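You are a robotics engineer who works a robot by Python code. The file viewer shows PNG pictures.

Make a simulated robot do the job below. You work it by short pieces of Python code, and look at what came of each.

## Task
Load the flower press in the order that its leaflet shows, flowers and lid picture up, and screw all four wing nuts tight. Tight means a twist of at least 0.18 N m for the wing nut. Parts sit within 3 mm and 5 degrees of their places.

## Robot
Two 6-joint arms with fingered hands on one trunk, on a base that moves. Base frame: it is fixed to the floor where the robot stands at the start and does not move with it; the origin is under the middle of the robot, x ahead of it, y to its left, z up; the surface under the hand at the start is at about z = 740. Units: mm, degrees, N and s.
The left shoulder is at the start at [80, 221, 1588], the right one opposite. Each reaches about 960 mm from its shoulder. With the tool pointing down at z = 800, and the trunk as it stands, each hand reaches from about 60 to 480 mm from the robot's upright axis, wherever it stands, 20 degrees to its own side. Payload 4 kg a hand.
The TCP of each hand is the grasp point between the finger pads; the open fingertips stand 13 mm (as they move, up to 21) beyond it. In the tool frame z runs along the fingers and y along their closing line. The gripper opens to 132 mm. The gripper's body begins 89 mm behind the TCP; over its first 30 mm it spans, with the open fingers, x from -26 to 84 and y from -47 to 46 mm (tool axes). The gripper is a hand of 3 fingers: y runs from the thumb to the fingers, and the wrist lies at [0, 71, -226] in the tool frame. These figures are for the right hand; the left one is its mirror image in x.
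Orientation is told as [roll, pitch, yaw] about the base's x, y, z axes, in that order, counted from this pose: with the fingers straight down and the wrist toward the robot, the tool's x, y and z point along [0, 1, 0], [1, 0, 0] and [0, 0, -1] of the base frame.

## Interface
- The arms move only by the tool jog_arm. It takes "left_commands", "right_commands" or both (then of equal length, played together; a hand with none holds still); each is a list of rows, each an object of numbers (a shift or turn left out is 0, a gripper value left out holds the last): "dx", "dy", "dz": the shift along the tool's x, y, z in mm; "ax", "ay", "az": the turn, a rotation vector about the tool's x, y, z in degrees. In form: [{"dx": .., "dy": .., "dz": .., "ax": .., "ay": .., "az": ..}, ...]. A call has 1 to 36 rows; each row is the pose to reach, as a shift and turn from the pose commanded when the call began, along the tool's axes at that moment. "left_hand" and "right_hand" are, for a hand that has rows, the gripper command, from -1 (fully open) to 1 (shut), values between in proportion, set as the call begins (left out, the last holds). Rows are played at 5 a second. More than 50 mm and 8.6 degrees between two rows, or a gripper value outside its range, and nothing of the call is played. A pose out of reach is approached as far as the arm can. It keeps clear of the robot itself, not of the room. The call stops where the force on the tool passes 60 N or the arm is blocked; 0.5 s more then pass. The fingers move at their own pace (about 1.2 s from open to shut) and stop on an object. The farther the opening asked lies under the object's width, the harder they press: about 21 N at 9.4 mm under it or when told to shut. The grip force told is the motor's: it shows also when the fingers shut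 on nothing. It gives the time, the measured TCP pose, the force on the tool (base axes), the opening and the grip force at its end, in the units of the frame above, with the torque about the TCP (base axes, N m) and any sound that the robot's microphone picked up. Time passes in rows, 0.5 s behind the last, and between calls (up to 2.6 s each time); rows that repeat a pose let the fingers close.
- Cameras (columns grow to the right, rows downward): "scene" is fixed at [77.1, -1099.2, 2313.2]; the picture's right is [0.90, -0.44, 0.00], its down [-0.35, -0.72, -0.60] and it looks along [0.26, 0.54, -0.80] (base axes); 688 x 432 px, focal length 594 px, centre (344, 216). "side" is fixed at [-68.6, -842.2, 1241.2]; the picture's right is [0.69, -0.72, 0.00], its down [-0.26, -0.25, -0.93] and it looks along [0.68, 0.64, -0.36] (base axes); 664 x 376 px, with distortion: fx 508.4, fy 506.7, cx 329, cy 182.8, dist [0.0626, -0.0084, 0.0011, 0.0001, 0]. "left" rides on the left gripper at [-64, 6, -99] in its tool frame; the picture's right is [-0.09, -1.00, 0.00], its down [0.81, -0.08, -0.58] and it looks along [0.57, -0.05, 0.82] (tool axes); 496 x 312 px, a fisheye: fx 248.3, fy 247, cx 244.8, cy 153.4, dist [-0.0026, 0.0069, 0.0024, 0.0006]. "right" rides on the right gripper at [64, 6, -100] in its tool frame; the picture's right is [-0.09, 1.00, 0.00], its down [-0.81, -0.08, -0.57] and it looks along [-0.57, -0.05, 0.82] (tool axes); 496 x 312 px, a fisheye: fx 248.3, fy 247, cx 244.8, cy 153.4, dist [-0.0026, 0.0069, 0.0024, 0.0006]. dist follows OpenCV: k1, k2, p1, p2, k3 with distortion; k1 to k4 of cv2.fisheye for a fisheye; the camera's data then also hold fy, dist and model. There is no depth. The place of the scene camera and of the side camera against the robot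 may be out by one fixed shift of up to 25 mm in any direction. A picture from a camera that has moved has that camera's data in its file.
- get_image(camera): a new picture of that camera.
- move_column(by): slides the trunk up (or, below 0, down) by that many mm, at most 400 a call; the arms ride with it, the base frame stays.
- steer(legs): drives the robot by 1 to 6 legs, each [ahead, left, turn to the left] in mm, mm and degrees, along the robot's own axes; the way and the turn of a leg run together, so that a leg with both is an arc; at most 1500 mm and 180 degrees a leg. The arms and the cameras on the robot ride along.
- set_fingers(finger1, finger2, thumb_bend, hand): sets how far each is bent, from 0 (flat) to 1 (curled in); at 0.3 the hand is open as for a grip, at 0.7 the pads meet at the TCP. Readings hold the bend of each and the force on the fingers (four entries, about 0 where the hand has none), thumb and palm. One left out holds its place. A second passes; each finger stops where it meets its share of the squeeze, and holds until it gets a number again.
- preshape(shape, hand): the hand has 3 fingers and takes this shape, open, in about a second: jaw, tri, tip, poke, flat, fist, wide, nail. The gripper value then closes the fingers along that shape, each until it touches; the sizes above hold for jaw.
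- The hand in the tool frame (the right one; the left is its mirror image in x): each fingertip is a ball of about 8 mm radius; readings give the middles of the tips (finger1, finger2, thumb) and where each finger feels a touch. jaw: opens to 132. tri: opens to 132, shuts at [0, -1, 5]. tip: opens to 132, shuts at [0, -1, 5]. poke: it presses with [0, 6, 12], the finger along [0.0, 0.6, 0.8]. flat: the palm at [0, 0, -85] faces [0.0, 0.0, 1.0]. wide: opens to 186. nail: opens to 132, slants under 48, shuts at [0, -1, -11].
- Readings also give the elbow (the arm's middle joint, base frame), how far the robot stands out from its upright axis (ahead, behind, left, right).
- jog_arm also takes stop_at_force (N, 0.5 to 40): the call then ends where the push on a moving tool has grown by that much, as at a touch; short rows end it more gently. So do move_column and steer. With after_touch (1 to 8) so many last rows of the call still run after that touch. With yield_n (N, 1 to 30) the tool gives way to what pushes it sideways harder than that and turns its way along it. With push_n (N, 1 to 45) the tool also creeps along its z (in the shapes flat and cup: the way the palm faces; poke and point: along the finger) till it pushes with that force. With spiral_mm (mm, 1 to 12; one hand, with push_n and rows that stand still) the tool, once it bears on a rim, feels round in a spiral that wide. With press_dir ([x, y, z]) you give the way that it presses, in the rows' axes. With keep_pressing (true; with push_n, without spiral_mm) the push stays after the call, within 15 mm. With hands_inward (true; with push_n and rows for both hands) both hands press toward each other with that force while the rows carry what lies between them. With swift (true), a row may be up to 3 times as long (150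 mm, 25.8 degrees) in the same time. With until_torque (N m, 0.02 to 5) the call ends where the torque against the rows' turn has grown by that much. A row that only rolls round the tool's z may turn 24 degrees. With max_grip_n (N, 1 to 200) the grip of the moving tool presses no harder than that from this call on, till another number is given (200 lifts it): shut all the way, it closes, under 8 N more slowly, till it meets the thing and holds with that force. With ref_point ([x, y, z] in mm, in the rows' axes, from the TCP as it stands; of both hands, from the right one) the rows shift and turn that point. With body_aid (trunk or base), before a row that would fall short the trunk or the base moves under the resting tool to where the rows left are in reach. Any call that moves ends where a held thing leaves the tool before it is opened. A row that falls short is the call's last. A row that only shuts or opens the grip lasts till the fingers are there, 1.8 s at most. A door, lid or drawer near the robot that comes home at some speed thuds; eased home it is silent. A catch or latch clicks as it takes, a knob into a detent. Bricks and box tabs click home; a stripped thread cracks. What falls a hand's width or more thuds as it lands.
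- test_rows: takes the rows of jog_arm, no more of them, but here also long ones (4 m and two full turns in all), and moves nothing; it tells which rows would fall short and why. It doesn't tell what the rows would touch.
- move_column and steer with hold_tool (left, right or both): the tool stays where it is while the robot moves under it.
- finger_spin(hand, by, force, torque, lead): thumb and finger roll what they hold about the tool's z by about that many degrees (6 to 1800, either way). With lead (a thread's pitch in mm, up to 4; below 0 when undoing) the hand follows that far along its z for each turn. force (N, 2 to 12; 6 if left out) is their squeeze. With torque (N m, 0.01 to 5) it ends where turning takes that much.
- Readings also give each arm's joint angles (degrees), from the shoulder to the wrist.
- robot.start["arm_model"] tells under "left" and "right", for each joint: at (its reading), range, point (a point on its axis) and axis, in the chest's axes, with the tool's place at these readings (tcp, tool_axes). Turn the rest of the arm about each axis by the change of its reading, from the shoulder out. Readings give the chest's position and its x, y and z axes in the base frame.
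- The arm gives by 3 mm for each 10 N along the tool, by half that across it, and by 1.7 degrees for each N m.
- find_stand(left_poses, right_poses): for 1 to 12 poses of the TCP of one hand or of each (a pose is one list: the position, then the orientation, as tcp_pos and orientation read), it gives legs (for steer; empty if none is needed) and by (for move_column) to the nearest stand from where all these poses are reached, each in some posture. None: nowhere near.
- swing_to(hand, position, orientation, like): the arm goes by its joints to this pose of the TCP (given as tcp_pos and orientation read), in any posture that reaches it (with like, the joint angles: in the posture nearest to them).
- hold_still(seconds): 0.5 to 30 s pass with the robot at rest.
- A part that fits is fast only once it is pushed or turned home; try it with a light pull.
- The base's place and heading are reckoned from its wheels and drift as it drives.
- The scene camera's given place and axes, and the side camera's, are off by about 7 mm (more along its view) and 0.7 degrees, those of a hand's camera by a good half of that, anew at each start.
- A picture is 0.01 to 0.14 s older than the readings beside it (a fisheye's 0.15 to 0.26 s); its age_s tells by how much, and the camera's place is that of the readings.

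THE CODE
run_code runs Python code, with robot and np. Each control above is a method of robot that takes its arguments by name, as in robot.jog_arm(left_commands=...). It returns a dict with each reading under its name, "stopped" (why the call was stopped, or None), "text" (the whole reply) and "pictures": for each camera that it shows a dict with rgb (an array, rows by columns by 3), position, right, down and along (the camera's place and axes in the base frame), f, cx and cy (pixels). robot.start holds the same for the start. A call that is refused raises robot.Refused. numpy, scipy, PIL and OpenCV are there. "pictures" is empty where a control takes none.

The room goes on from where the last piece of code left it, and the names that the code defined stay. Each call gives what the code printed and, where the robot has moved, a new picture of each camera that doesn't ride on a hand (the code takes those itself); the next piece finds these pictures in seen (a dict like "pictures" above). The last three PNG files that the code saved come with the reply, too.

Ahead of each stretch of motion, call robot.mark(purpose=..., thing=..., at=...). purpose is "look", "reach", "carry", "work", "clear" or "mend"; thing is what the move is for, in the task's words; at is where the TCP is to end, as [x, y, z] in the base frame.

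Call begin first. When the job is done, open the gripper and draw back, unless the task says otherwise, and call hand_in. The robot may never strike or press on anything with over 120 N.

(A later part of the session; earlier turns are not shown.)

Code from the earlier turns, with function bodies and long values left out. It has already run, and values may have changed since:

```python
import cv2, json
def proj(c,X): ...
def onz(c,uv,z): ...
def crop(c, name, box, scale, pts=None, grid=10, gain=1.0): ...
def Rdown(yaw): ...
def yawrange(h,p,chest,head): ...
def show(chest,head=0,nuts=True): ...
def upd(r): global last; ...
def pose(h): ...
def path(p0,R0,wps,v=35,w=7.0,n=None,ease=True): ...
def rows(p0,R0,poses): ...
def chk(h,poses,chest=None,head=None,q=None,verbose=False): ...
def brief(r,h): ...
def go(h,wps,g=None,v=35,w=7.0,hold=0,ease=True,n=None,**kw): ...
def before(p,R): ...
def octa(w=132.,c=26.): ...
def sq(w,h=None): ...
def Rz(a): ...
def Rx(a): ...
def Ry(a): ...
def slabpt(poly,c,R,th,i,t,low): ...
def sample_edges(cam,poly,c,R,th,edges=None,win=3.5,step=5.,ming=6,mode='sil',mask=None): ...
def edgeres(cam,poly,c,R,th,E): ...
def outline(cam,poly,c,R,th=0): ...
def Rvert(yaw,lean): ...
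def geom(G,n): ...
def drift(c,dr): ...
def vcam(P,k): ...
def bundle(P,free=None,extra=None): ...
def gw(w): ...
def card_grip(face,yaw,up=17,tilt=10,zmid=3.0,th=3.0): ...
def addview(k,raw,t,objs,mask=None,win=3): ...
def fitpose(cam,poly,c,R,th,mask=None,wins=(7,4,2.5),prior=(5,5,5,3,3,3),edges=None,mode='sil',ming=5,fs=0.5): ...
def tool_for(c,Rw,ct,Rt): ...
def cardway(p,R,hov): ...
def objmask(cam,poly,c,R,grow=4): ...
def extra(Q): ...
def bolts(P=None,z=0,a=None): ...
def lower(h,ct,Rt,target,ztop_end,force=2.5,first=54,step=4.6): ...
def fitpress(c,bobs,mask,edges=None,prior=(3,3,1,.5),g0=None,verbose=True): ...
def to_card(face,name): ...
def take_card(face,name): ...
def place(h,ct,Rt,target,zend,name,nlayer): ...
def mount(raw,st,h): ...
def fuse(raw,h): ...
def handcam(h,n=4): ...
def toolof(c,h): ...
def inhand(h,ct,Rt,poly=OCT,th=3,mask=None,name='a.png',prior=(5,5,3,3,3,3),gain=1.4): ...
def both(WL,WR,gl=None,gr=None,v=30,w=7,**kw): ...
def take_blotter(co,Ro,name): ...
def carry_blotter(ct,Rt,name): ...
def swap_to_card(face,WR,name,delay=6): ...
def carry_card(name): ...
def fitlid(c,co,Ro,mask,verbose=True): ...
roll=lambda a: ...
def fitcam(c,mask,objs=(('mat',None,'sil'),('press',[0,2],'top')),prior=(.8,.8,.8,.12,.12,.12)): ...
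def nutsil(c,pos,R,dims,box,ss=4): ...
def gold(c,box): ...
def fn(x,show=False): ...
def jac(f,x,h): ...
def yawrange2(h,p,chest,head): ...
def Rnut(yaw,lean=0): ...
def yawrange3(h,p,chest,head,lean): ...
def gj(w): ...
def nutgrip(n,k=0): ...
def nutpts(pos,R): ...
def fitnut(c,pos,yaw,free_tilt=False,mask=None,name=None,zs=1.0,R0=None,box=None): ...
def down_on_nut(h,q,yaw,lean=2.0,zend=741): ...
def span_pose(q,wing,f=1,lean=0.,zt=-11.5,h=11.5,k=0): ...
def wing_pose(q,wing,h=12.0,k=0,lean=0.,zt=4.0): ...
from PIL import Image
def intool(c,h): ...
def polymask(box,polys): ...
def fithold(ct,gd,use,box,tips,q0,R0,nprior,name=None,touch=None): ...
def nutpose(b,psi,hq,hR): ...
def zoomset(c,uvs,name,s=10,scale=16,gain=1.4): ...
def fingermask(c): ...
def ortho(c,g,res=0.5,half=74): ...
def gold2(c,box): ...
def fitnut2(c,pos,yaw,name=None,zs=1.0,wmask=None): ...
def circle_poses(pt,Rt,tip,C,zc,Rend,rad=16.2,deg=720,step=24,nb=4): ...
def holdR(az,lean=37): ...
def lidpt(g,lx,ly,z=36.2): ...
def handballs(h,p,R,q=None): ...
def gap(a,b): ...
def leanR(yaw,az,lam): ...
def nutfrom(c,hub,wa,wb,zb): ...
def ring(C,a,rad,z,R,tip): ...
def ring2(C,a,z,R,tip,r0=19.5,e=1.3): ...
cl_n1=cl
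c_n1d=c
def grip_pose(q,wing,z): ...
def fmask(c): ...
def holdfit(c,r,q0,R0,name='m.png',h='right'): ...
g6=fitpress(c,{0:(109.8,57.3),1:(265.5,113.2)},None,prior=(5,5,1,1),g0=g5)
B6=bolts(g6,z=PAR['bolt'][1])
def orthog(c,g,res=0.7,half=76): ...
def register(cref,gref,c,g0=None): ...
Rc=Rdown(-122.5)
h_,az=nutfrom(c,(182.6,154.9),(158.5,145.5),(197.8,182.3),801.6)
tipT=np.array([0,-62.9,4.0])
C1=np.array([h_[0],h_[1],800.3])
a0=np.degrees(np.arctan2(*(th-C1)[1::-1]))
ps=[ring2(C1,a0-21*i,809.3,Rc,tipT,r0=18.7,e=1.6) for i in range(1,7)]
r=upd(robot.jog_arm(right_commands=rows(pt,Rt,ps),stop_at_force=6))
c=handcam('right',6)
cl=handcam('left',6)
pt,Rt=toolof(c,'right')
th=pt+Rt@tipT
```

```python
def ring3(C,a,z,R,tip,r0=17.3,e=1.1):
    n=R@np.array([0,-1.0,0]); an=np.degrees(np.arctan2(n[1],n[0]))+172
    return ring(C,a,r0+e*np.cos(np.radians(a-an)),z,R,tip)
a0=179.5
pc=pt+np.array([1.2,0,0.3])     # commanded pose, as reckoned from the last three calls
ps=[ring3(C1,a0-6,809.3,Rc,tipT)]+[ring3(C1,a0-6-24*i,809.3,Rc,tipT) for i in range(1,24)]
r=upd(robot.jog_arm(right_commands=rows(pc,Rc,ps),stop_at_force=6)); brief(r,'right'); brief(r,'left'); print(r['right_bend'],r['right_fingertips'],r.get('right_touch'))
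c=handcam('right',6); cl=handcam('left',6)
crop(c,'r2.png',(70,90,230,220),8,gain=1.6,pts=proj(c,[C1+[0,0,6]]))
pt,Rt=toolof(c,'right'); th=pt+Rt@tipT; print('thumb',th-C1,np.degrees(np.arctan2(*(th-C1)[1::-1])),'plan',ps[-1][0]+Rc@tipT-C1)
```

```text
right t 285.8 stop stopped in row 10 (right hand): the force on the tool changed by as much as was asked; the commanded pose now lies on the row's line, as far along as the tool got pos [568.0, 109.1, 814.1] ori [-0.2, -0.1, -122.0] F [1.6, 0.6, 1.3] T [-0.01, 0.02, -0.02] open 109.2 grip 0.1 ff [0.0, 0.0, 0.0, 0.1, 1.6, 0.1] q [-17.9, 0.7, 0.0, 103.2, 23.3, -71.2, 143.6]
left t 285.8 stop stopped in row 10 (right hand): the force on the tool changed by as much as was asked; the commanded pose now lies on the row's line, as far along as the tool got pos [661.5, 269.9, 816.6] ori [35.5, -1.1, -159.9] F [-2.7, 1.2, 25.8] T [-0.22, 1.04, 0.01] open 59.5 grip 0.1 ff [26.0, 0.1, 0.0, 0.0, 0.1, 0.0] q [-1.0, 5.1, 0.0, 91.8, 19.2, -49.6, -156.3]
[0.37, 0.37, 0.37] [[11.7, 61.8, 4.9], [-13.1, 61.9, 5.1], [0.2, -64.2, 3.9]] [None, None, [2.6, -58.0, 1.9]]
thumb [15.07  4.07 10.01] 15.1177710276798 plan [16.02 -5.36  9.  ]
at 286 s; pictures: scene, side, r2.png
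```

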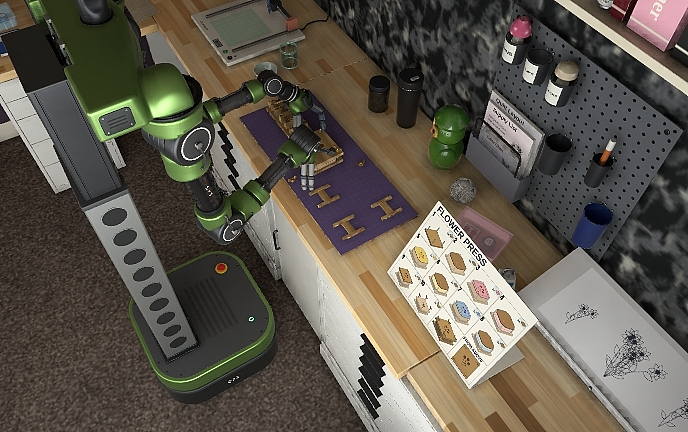

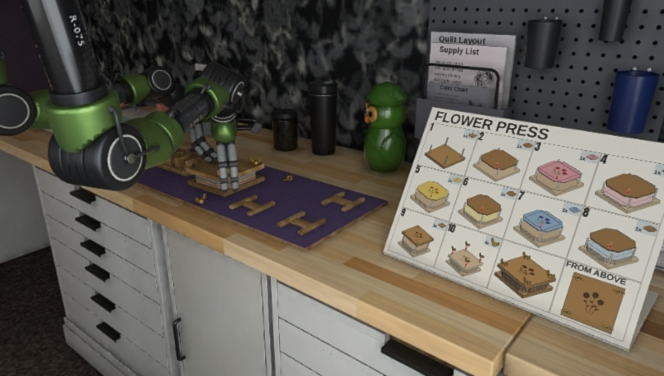

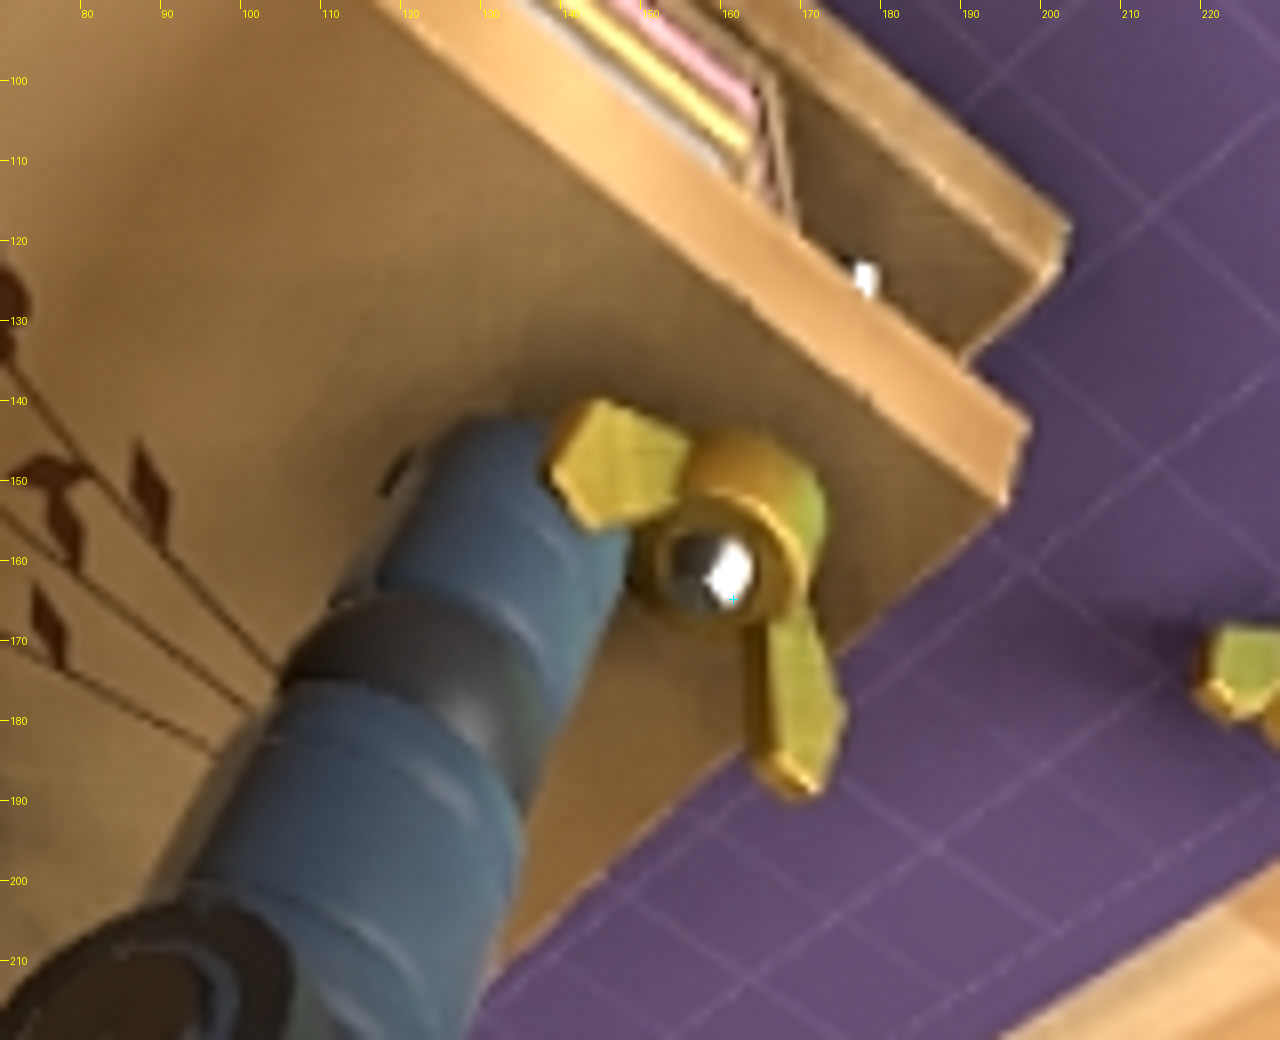

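```python
c_n2=c
crop(c,'r2.png',(125,130,200,200),15,gain=1.8,grid=5)
h_,az=nutfrom(c,(159.3,161.3),(137.8,149.0),(171.3,189.0),798.0)
print('corner',onz(c,(195.5,153.3),796.8)[0],'base corner',onz(c,(201.2,124.3),760.5)[0], 'model', lidpt(g6,-70.2,-70.2))
print('thumb',th-h_, pt, pose('right')[0])
```

```text
hub [588.52 158.44 804.6 ] wings mid [588.82 158.29 813.2 ] span 31.8 az -11.4
corner [576.17 141.78 796.8 ] base corner [577.31 143.3  760.5 ] model [574.34 141.39 796.67]
thumb [12.96  3.59  5.71] [568.18 108.67 814.39] [568.  109.1 814.1]
at 286 s; pictures: r2.png
```

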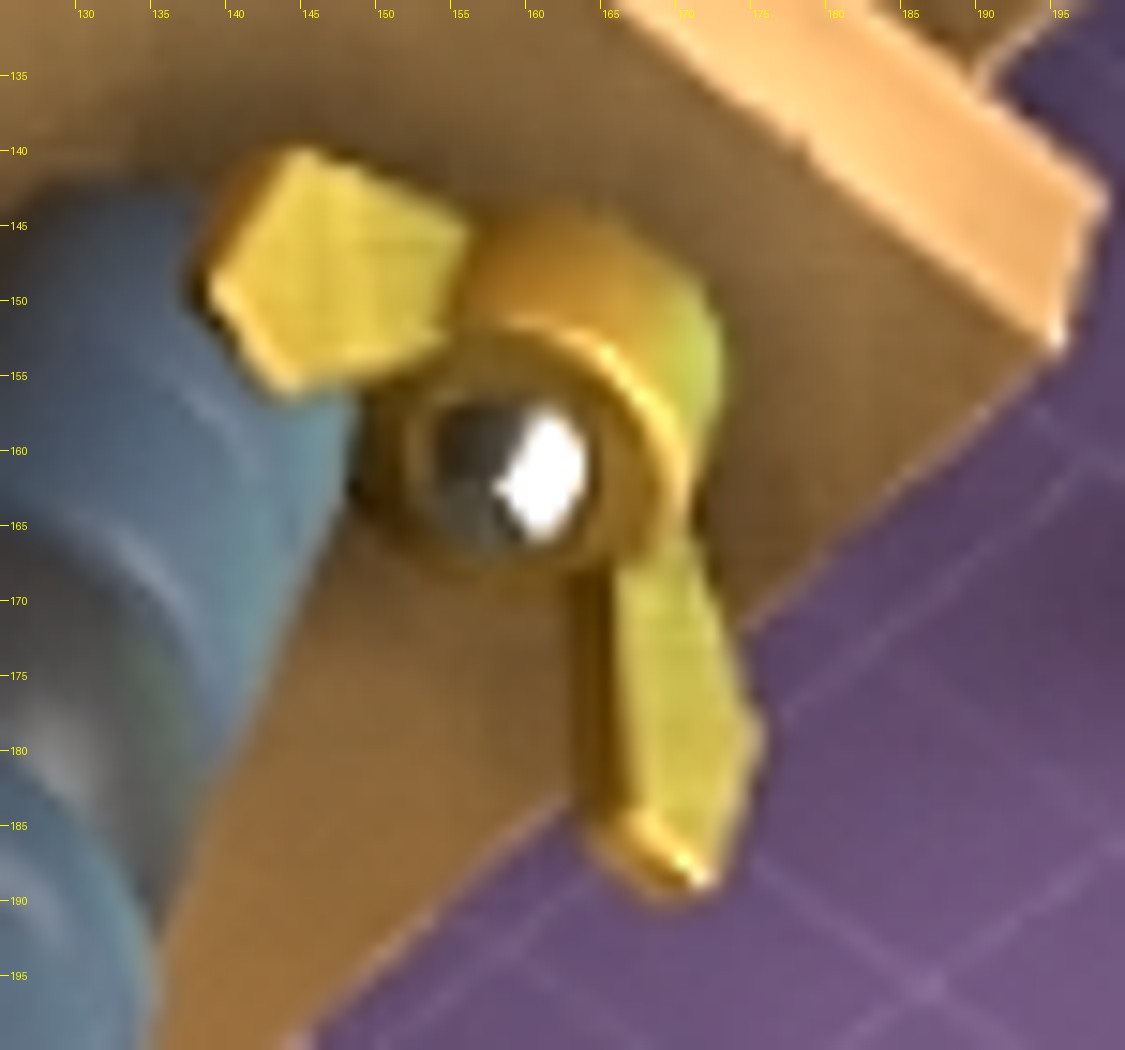

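```python
def circ(C,r,z,n=40): a=np.arange(n)*2*np.pi/n; return np.c_[C[0]+r*np.cos(a),C[1]+r*np.sin(a),np.full(n,z)]
def overlay(c,name,box,scale,curves,gain=1.8):
    im=cv2.resize(np.clip(np.asarray(c['rgb'],float)[box[1]:box[3],box[0]:box[2]]*gain,0,255).astype(np.uint8),None,fx=scale,fy=scale,interpolation=cv2.INTER_CUBIC)
    for X,col in curves:
        for u in (proj(c,X)-box[:2])*scale: cv2.circle(im,(int(u[0]),int(u[1])),2,col,-1)
    Image.fromarray(im).save(name); return im
Ca=onz(c,(159.3,160.6),804.2)[0]; print(Ca,proj(c,[Ca,Ca+[0,0,1]]))
A=overlay(c,'o.png',np.array([140,135,185,180]),16,[(circ(Ca,7.1,804.2),(0,255,255)),(circ(Ca,7.1,796.8),(255,0,0)),(circ(Ca,2.9,806.2),(0,255,0))])
Cb=onz(c_n1d,(138.2,130.3),805.0)[0]
Bm=overlay(c_n1d,'o.png',np.array([118,105,163,150]),16,[(circ(Cb,7.1,805.0),(0,255,255)),(circ(Cb,7.1,797.6),(255,0,0)),(circ(Cb,2.9,806.2),(0,255,0))])
Image.fromarray(np.hstack([A,Bm])).save('o.png')
```

```text
[588.73 158.37 804.2 ] [[159.3  160.6 ]
 [158.85 161.62]]
at 286 s; pictures: o.png
```

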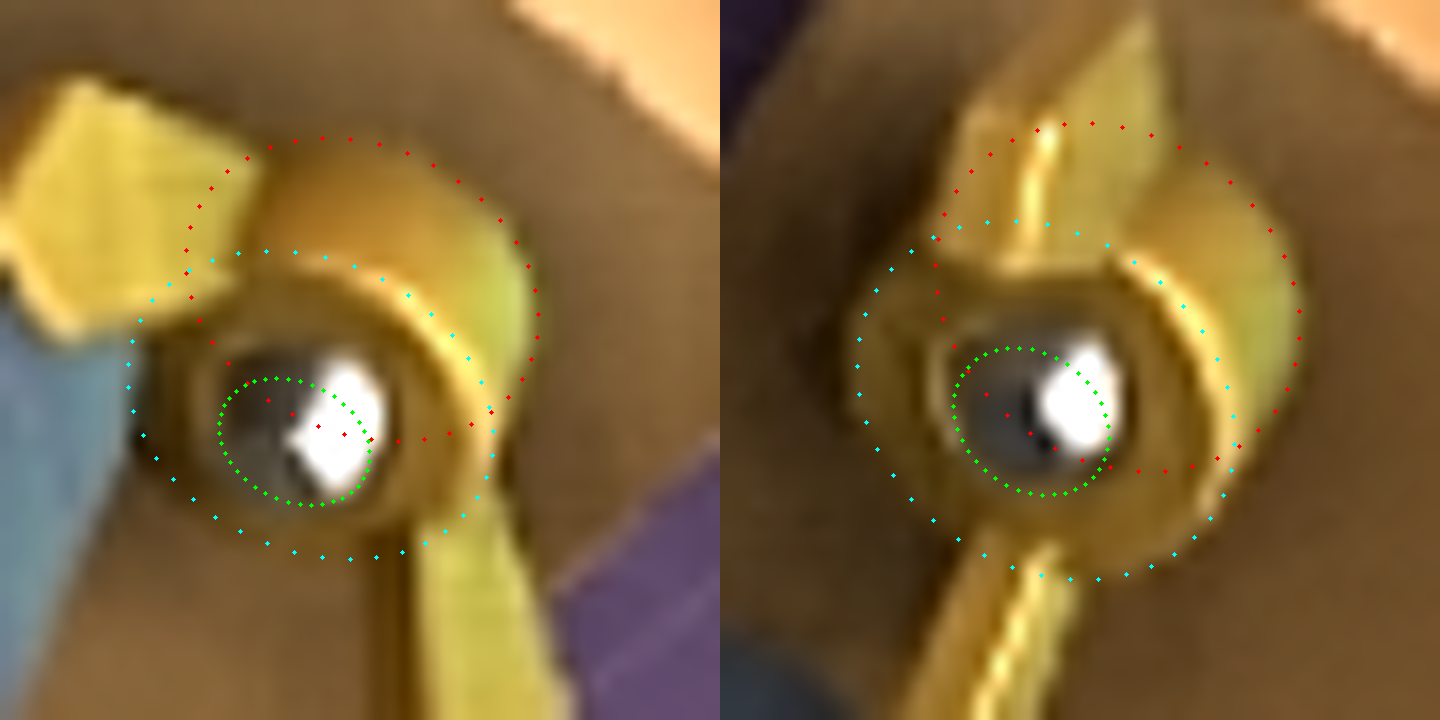

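```python
C1=np.array([588.1,158.3,797.0]); th=pt+Rt@np.array([0,-63,4.]); a0=np.degrees(np.arctan2(*(th-C1)[1::-1]))
ps=[ring3(C1,a0+5,809.3,Rc,tipT,r0=17.8,e=1.2)]+[ring3(C1,a0+5-20*i,809.3,Rc,tipT,r0=17.8,e=1.2) for i in range(1,19)]
r=upd(robot.jog_arm(right_commands=rows(pt,Rt,ps),stop_at_force=6.5)); brief(r,'right'); brief(r,'left'); print(r['right_bend'],r['right_fingertips'],r.get('right_touch'))
c=handcam('right',6); cl=handcam('left',6)
crop(c,'r2.png',(70,90,230,220),8,gain=1.6,pts=proj(c,[C1+[0,0,7.2]]))
pt,Rt=toolof(c,'right'); th=pt+Rt@tipT; print('thumb',th-C1,np.degrees(np.arctan2(*(th-C1)[1::-1])),'plan',ps[-1][0]+Rc@tipT-C1)
```

```text
right t 287.6 stop stopped in row 6 (right hand): the force on the tool changed by as much as was asked; the commanded pose now lies on the row's line, as far along as the tool got pos [569.1, 98.4, 813.6] ori [-0.3, 0.2, -122.1] F [2.8, 4.1, -0.2] T [-0.01, -0.02, -0.04] open 107.3 grip 0.1 ff [0.0, 0.0, 0.0, 0.1, 4.1, 0.0] q [-16.4, 0.1, 0.0, 103.8, 24.1, -71.5, 142.4]
left t 287.6 stop stopped in row 6 (right hand): the force on the tool changed by as much as was asked; the commanded pose now lies on the row's line, as far along as the tool got pos [661.9, 270.0, 816.6] ori [35.5, -1.1, -159.9] F [-0.7, -0.6, 26.8] T [-0.24, 1.02, 0.0] open 59.7 grip 0.1 ff [26.3, 0.1, 0.0, 0.1, 0.1, 0.0] q [-1.0, 5.1, 0.0, 91.8, 19.2, -49.5, -156.2]
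[0.37, 0.37, 0.38] [[11.7, 61.8, 4.9], [-13.1, 61.9, 5.1], [-0.1, -62.4, 4.8]] [None, None, [-3.1, -56.2, 1.9]]
thumb [13.76 -6.33 13.02] -24.7093550291227 plan [15.65  5.96 12.3 ]
at 288 s; pictures: scene, side, r2.png
```

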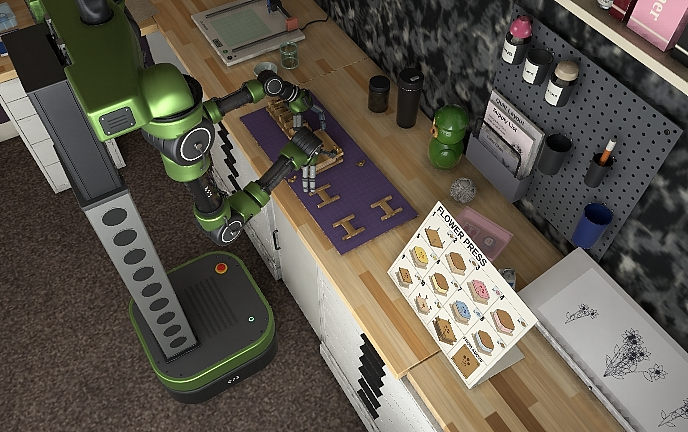

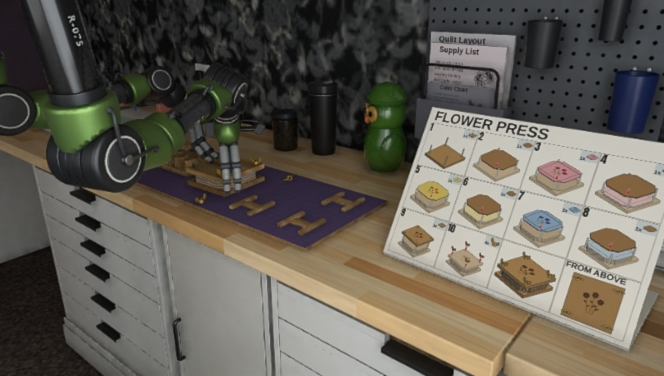

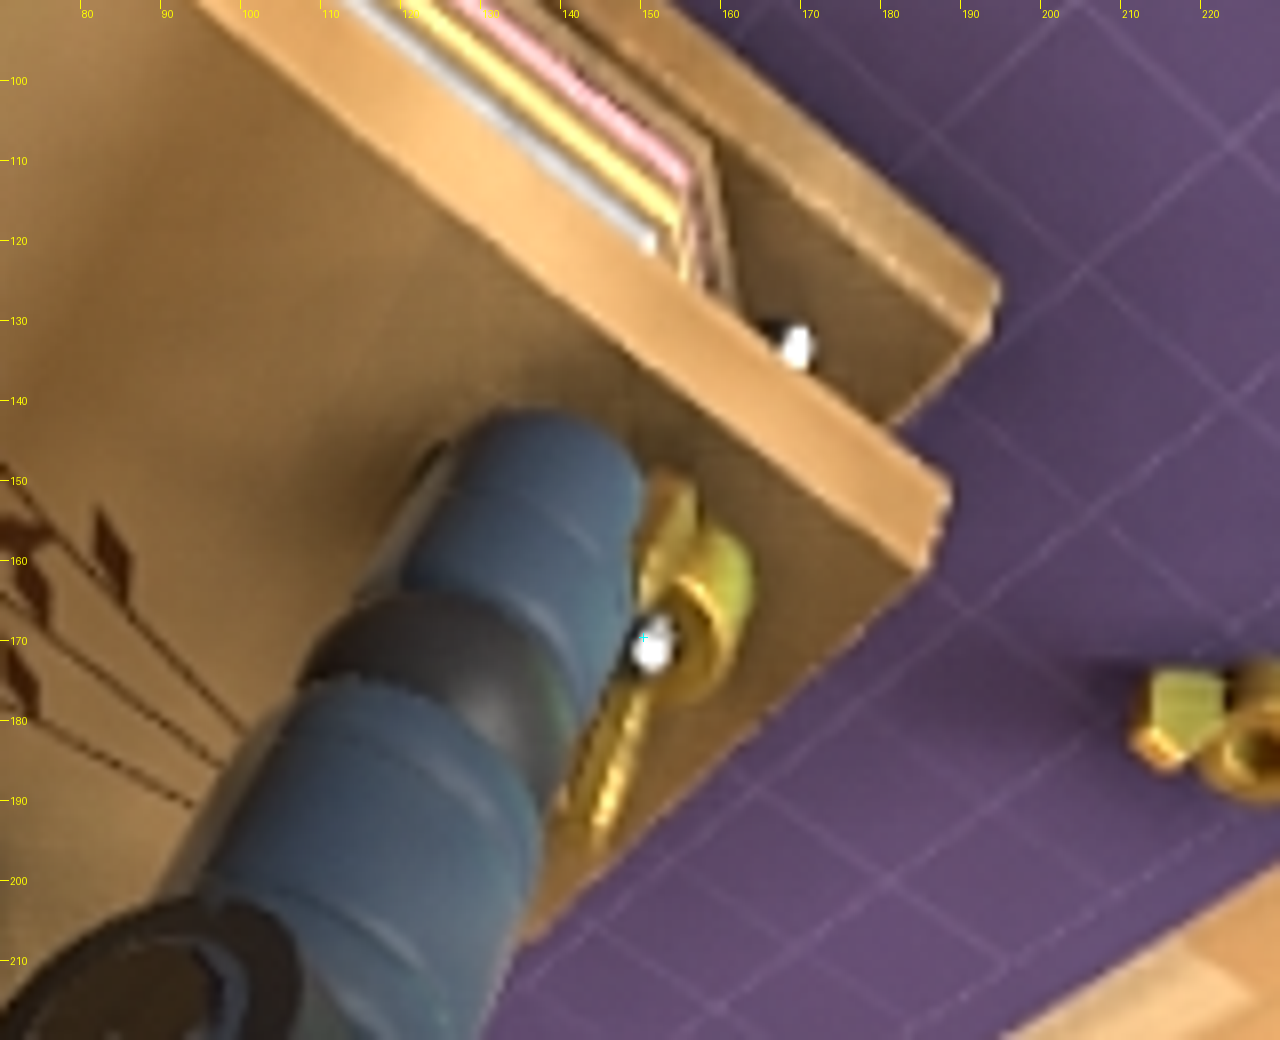

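```python
C2=np.array([698.6,169.8,797.8])
p0,R0=pose('right')
P,R=ring(C2,-8,20,828,Rc,tipT)
wps=[(p0+[2,3,17],R0),(P+[-25,0,3],R),(P,R)]
robot.mark(purpose='reach', thing='wing nut', at=list(map(float,P-[0,0,18])))
ps=[(p0+[1.5,2.5,7],R0)]+path(p0+[1.5,2.5,7],R0,wps,30,7,ease=False); ps+=[ps[-1]]
print([(p+Rc@tipT).round() for p,_ in ps]); chk('right',ps)
r=upd(robot.jog_arm(right_commands=rows(p0,R0,ps))); brief(r,'right'); brief(r,'left')
cmd=ps[-1][0].copy()
c=handcam('right',6); cl=handcam('left',6)
crop(c,'r2.png',(100,90,220,190),11,gain=1.6,pts=proj(c,[C2+[0,0,7.2]]))
crop(cl,'l.png',(40,30,330,220),5,gain=1.6)
```

```text
[array([604., 154., 817.]), array([610., 156., 828.]), array([633., 161., 830.]), array([664., 165., 831.]), array([694., 167., 831.]), array([718., 167., 828.]), array([718., 167., 828.])]
right 7 rows; margin 28.4 err 0.0 max step 5.8 end [-13.  19.  83.  26. -71. 139.]
right t 289.3 stop None pos [684.9, 114.2, 832.4] ori [-0.1, -0.2, -122.5] F [-0.1, 0.2, 0.3] T [0.0, -0.01, 0.01] open 108.9 grip 0.0 ff [0.0, 0.0, 0.0, 0.1, 0.1, 0.0] q [-13.4, 17.8, 0.0, 84.4, 25.4, -71.2, 139.2]
left t 289.3 stop None pos [661.7, 269.9, 816.6] ori [35.4, -1.0, -160.0] F [-0.1, 0.4, 25.1] T [-0.23, 0.98, -0.01] open 59.8 grip 0.0 ff [25.4, 0.0, 0.0, 0.0, 0.1, 0.1] q [-1.0, 5.0, 0.0, 91.8, 19.2, -49.6, -156.2]
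at 289 s; pictures: scene, side, r2.png, l.png
```

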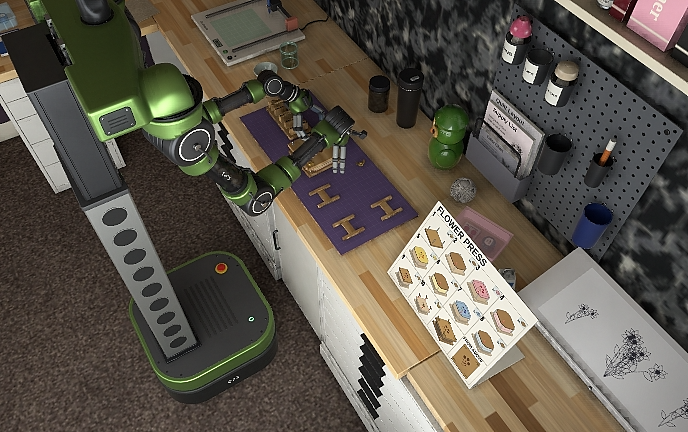

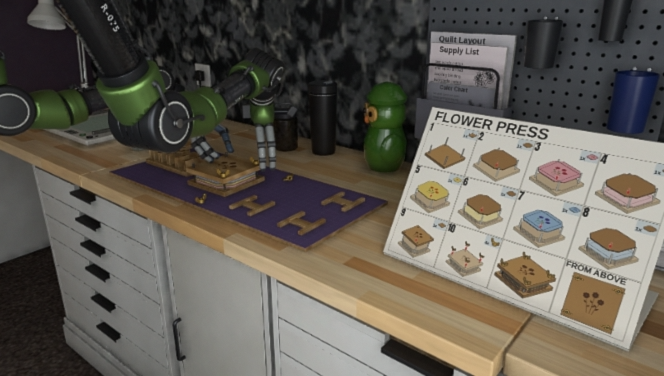

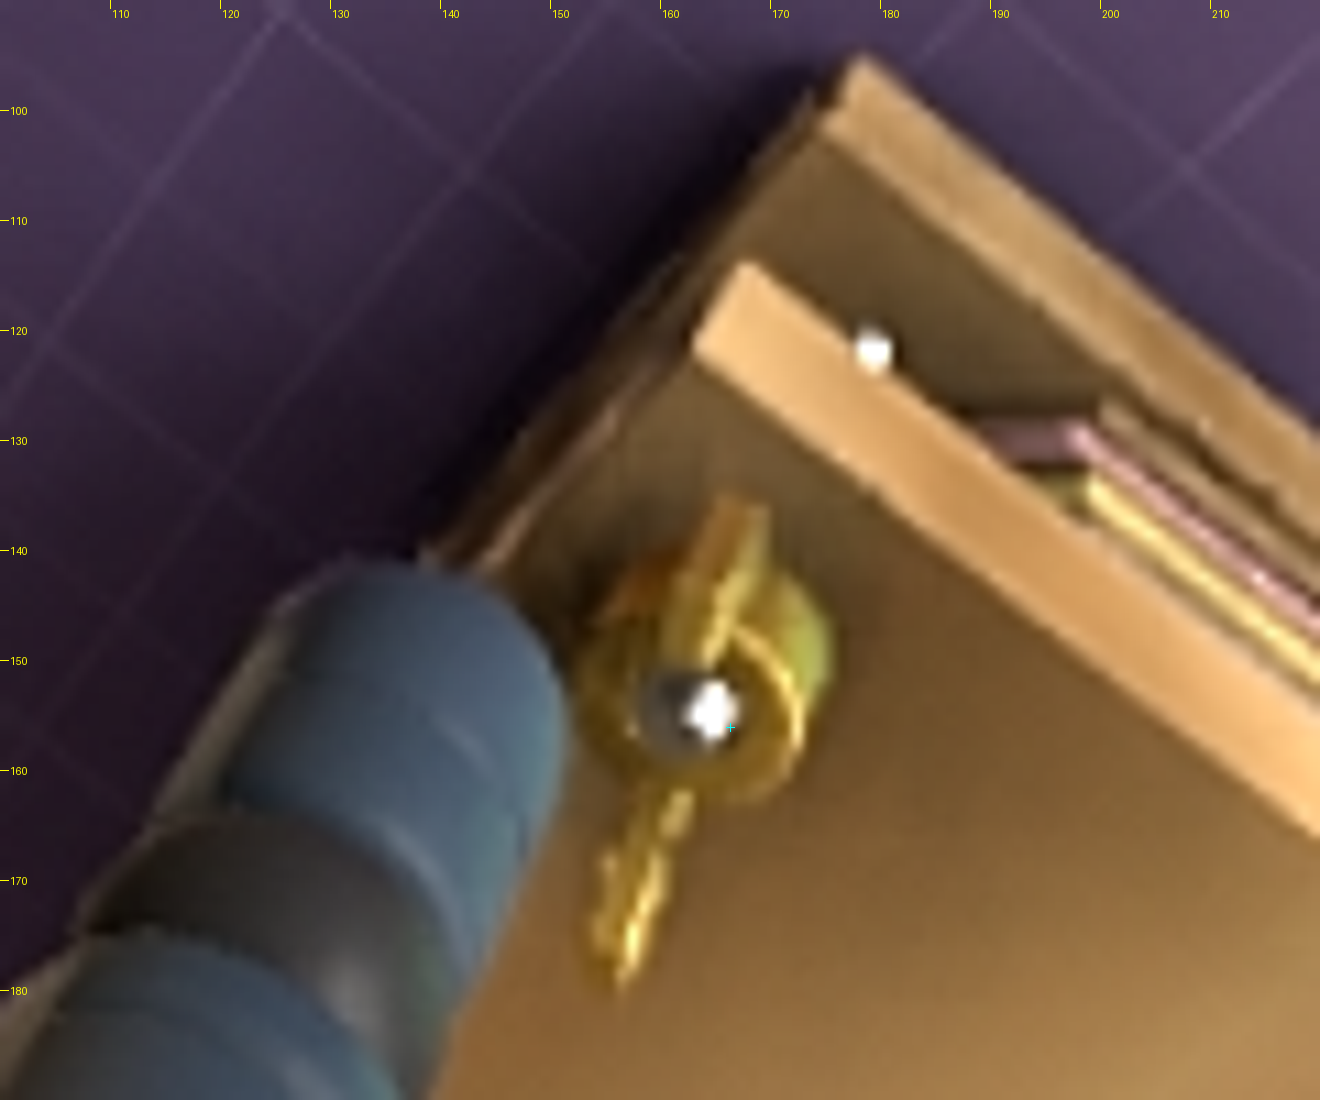

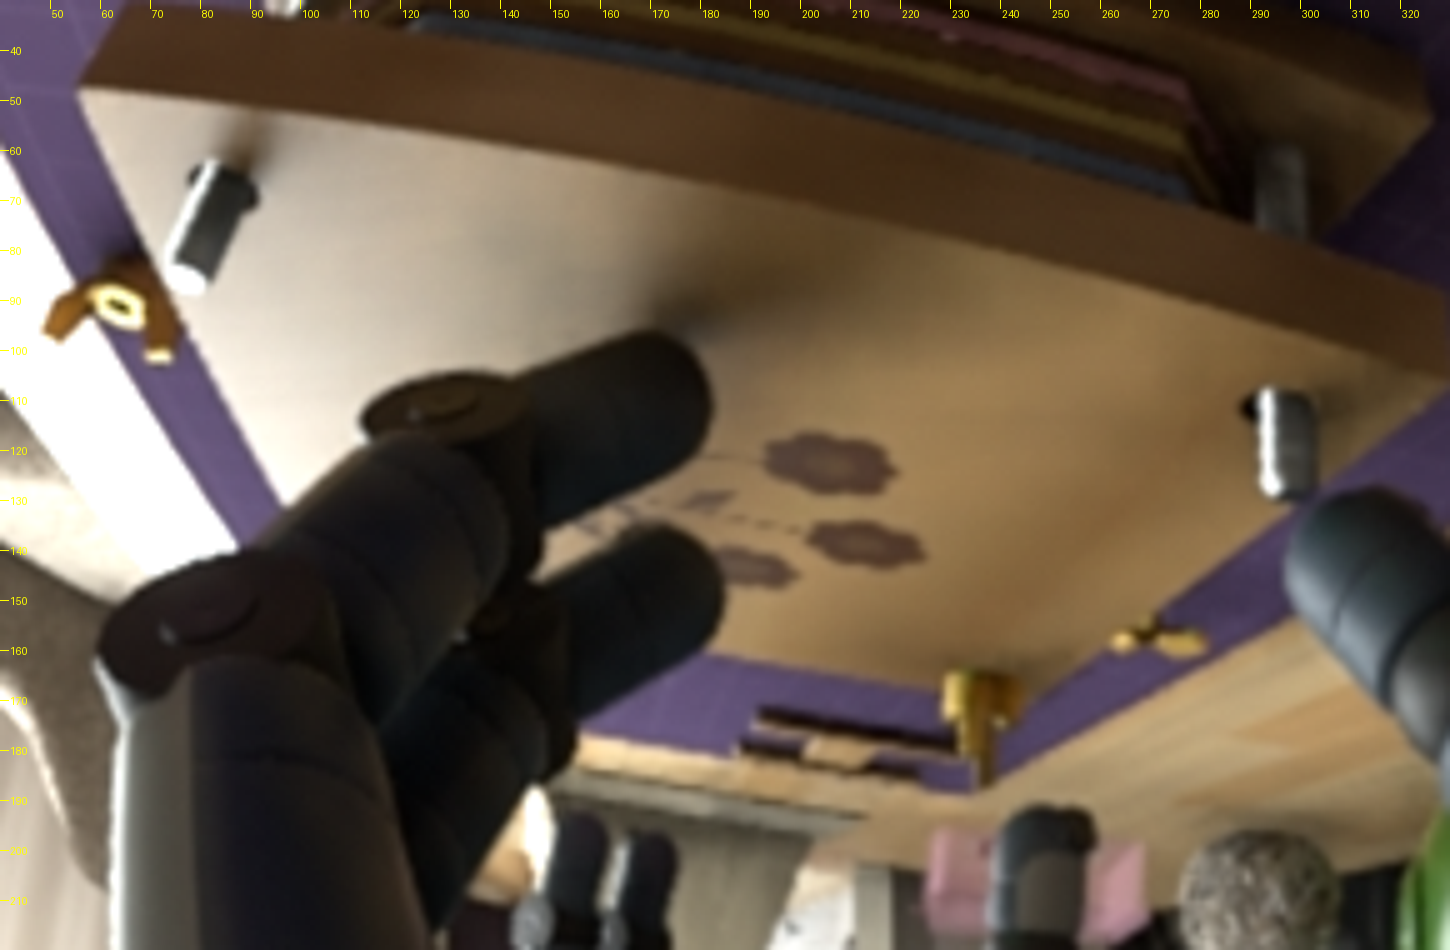

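```python
h_,az=nutfrom(c,(162.8,154.6),(164.3,144.0),(155.0,178.5),798.4)
pt,Rt=toolof(c,'right'); C2=np.array([h_[0]-0.8,h_[1],797.8]); print(pt+Rt@tipT-C2, cmd-pt)
a0=-8
ps=[ring(C2,a0,18.5,z,Rc,tipT) for z in(821,814.5)]+[ring3(C2,a0-22*i,810.0-0.5*min(1,i/16),Rc,tipT,r0=17.8,e=1.2) for i in range(0,30)]
r=upd(robot.jog_arm(right_commands=rows(pt,Rt,ps),stop_at_force=7.5)); brief(r,'right'); brief(r,'left'); print(r['right_bend'],r['right_fingertips'],r.get('right_touch'))
c=handcam('right',6); cl=handcam('left',6)
crop(c,'r2.png',(70,90,230,220),8,gain=1.6,pts=proj(c,[C2+[0,0,7.2]]))
crop(cl,'l.png',(190,130,290,210),10,gain=1.8)
pt,Rt=toolof(c,'right'); th=pt+Rt@tipT; print('thumb',th-C2,np.degrees(np.arctan2(*(th-C2)[1::-1])),'plan',ps[-1][0]+Rc@tipT-C2)
```

```text
hub [701.01 170.82 805.  ] wings mid [701.12 170.8  813.6 ] span 30.2 az -61.7
[17.23 -4.38 30.34] [ 0.99  0.54 -0.36]
right t 298.7 stop None pos [669.7, 134.0, 812.6] ori [0.1, 0.0, -122.1] F [-2.6, 3.1, -0.9] T [-0.01, -0.02, 0.18] open 109.0 grip 0.0 ff [0.1, 0.1, 0.0, 0.0, 3.0, 0.0] q [-16.1, 16.6, 0.0, 82.8, 24.7, -67.4, 140.2]
left t 298.7 stop None pos [661.8, 269.9, 816.7] ori [35.5, -1.1, -159.9] F [-0.5, -0.1, 25.5] T [-0.21, 0.98, 0.02] open 59.4 grip 0.1 ff [25.1, 0.1, 0.0, 0.0, 0.0, 0.1] q [-1.1, 5.0, 0.0, 91.8, 19.1, -49.5, -156.2]
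[0.37, 0.37, 0.37] [[11.7, 61.8, 4.9], [-13.1, 61.9, 5.1], [0.2, -68.0, 3.3]] [None, None, [4.8, -62.0, 0.1]]
thumb [ 2.6  17.05 10.88] 81.31467303363904 plan [ 4.61 16.06 11.7 ]
at 299 s; pictures: scene, side, r2.png, l.png
```

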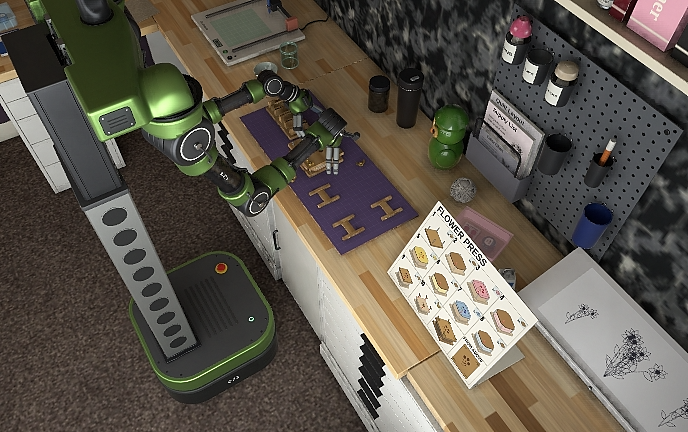

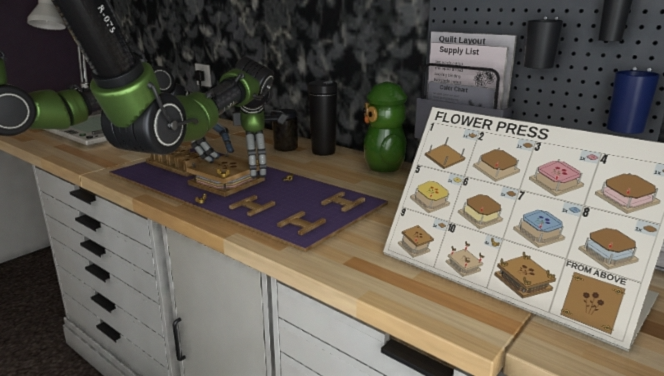

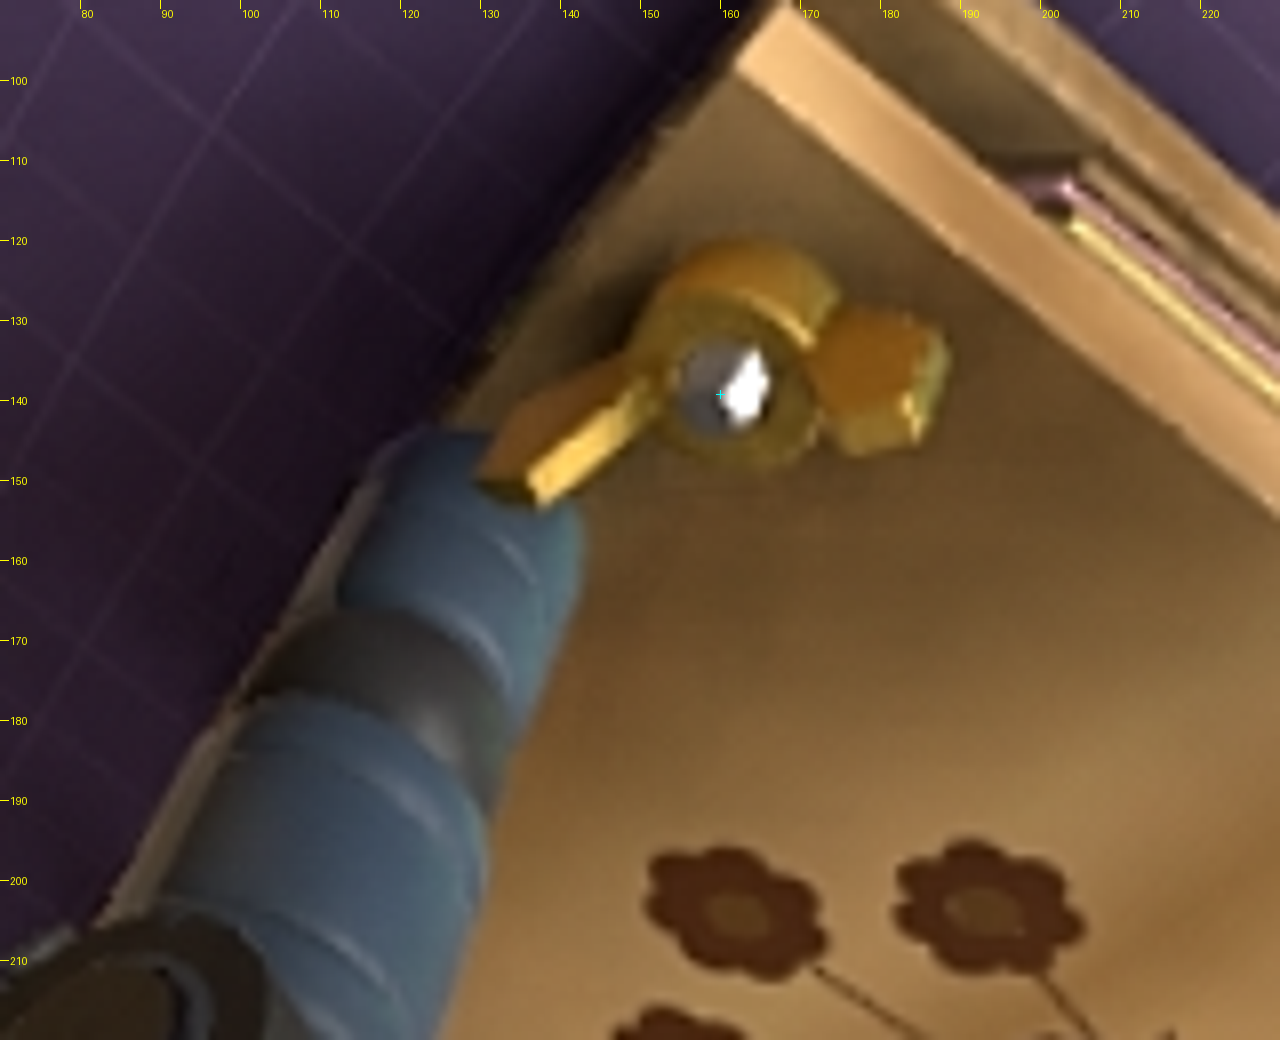

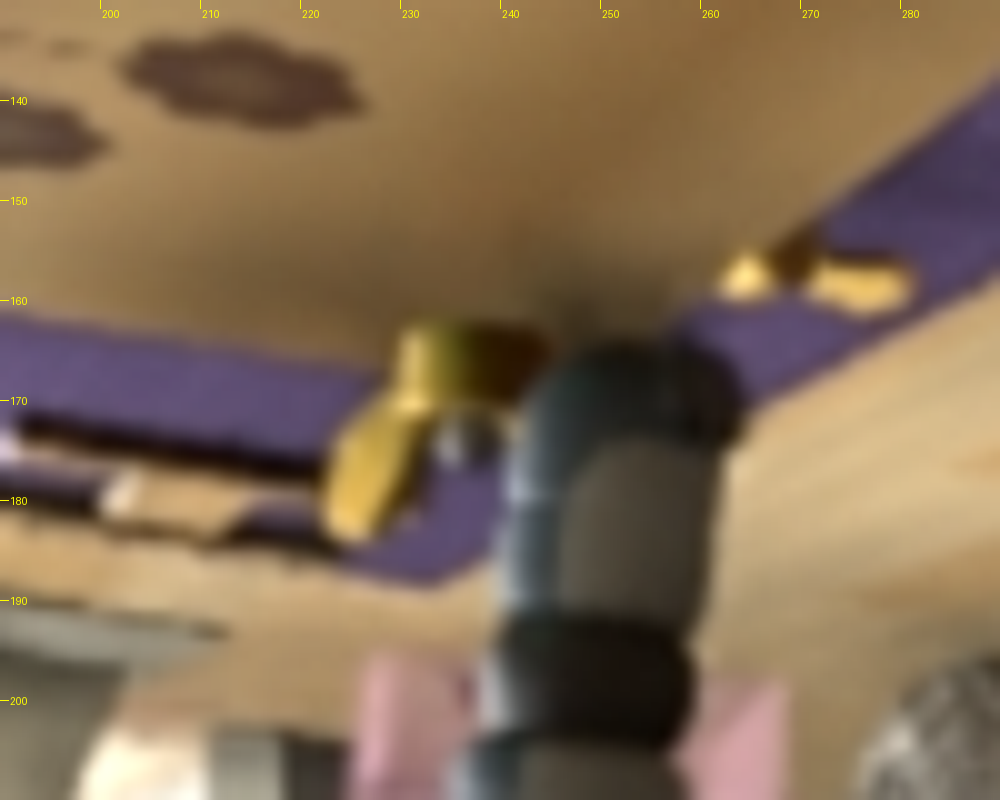

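```python
cl_n2=cl
A=[]
for cc in (cl_n1,cl_n2):
    crop(cc,'tmp.png',(40,0,340,200),5,gain=1.7,grid=10); A.append(np.array(Image.open('tmp.png').convert('RGB')))
Image.fromarray(A[0]).save('a.png'); Image.fromarray(A[1]).save('b.png')
```

```text
at 299 s; pictures: tmp.png, a.png, b.png
```

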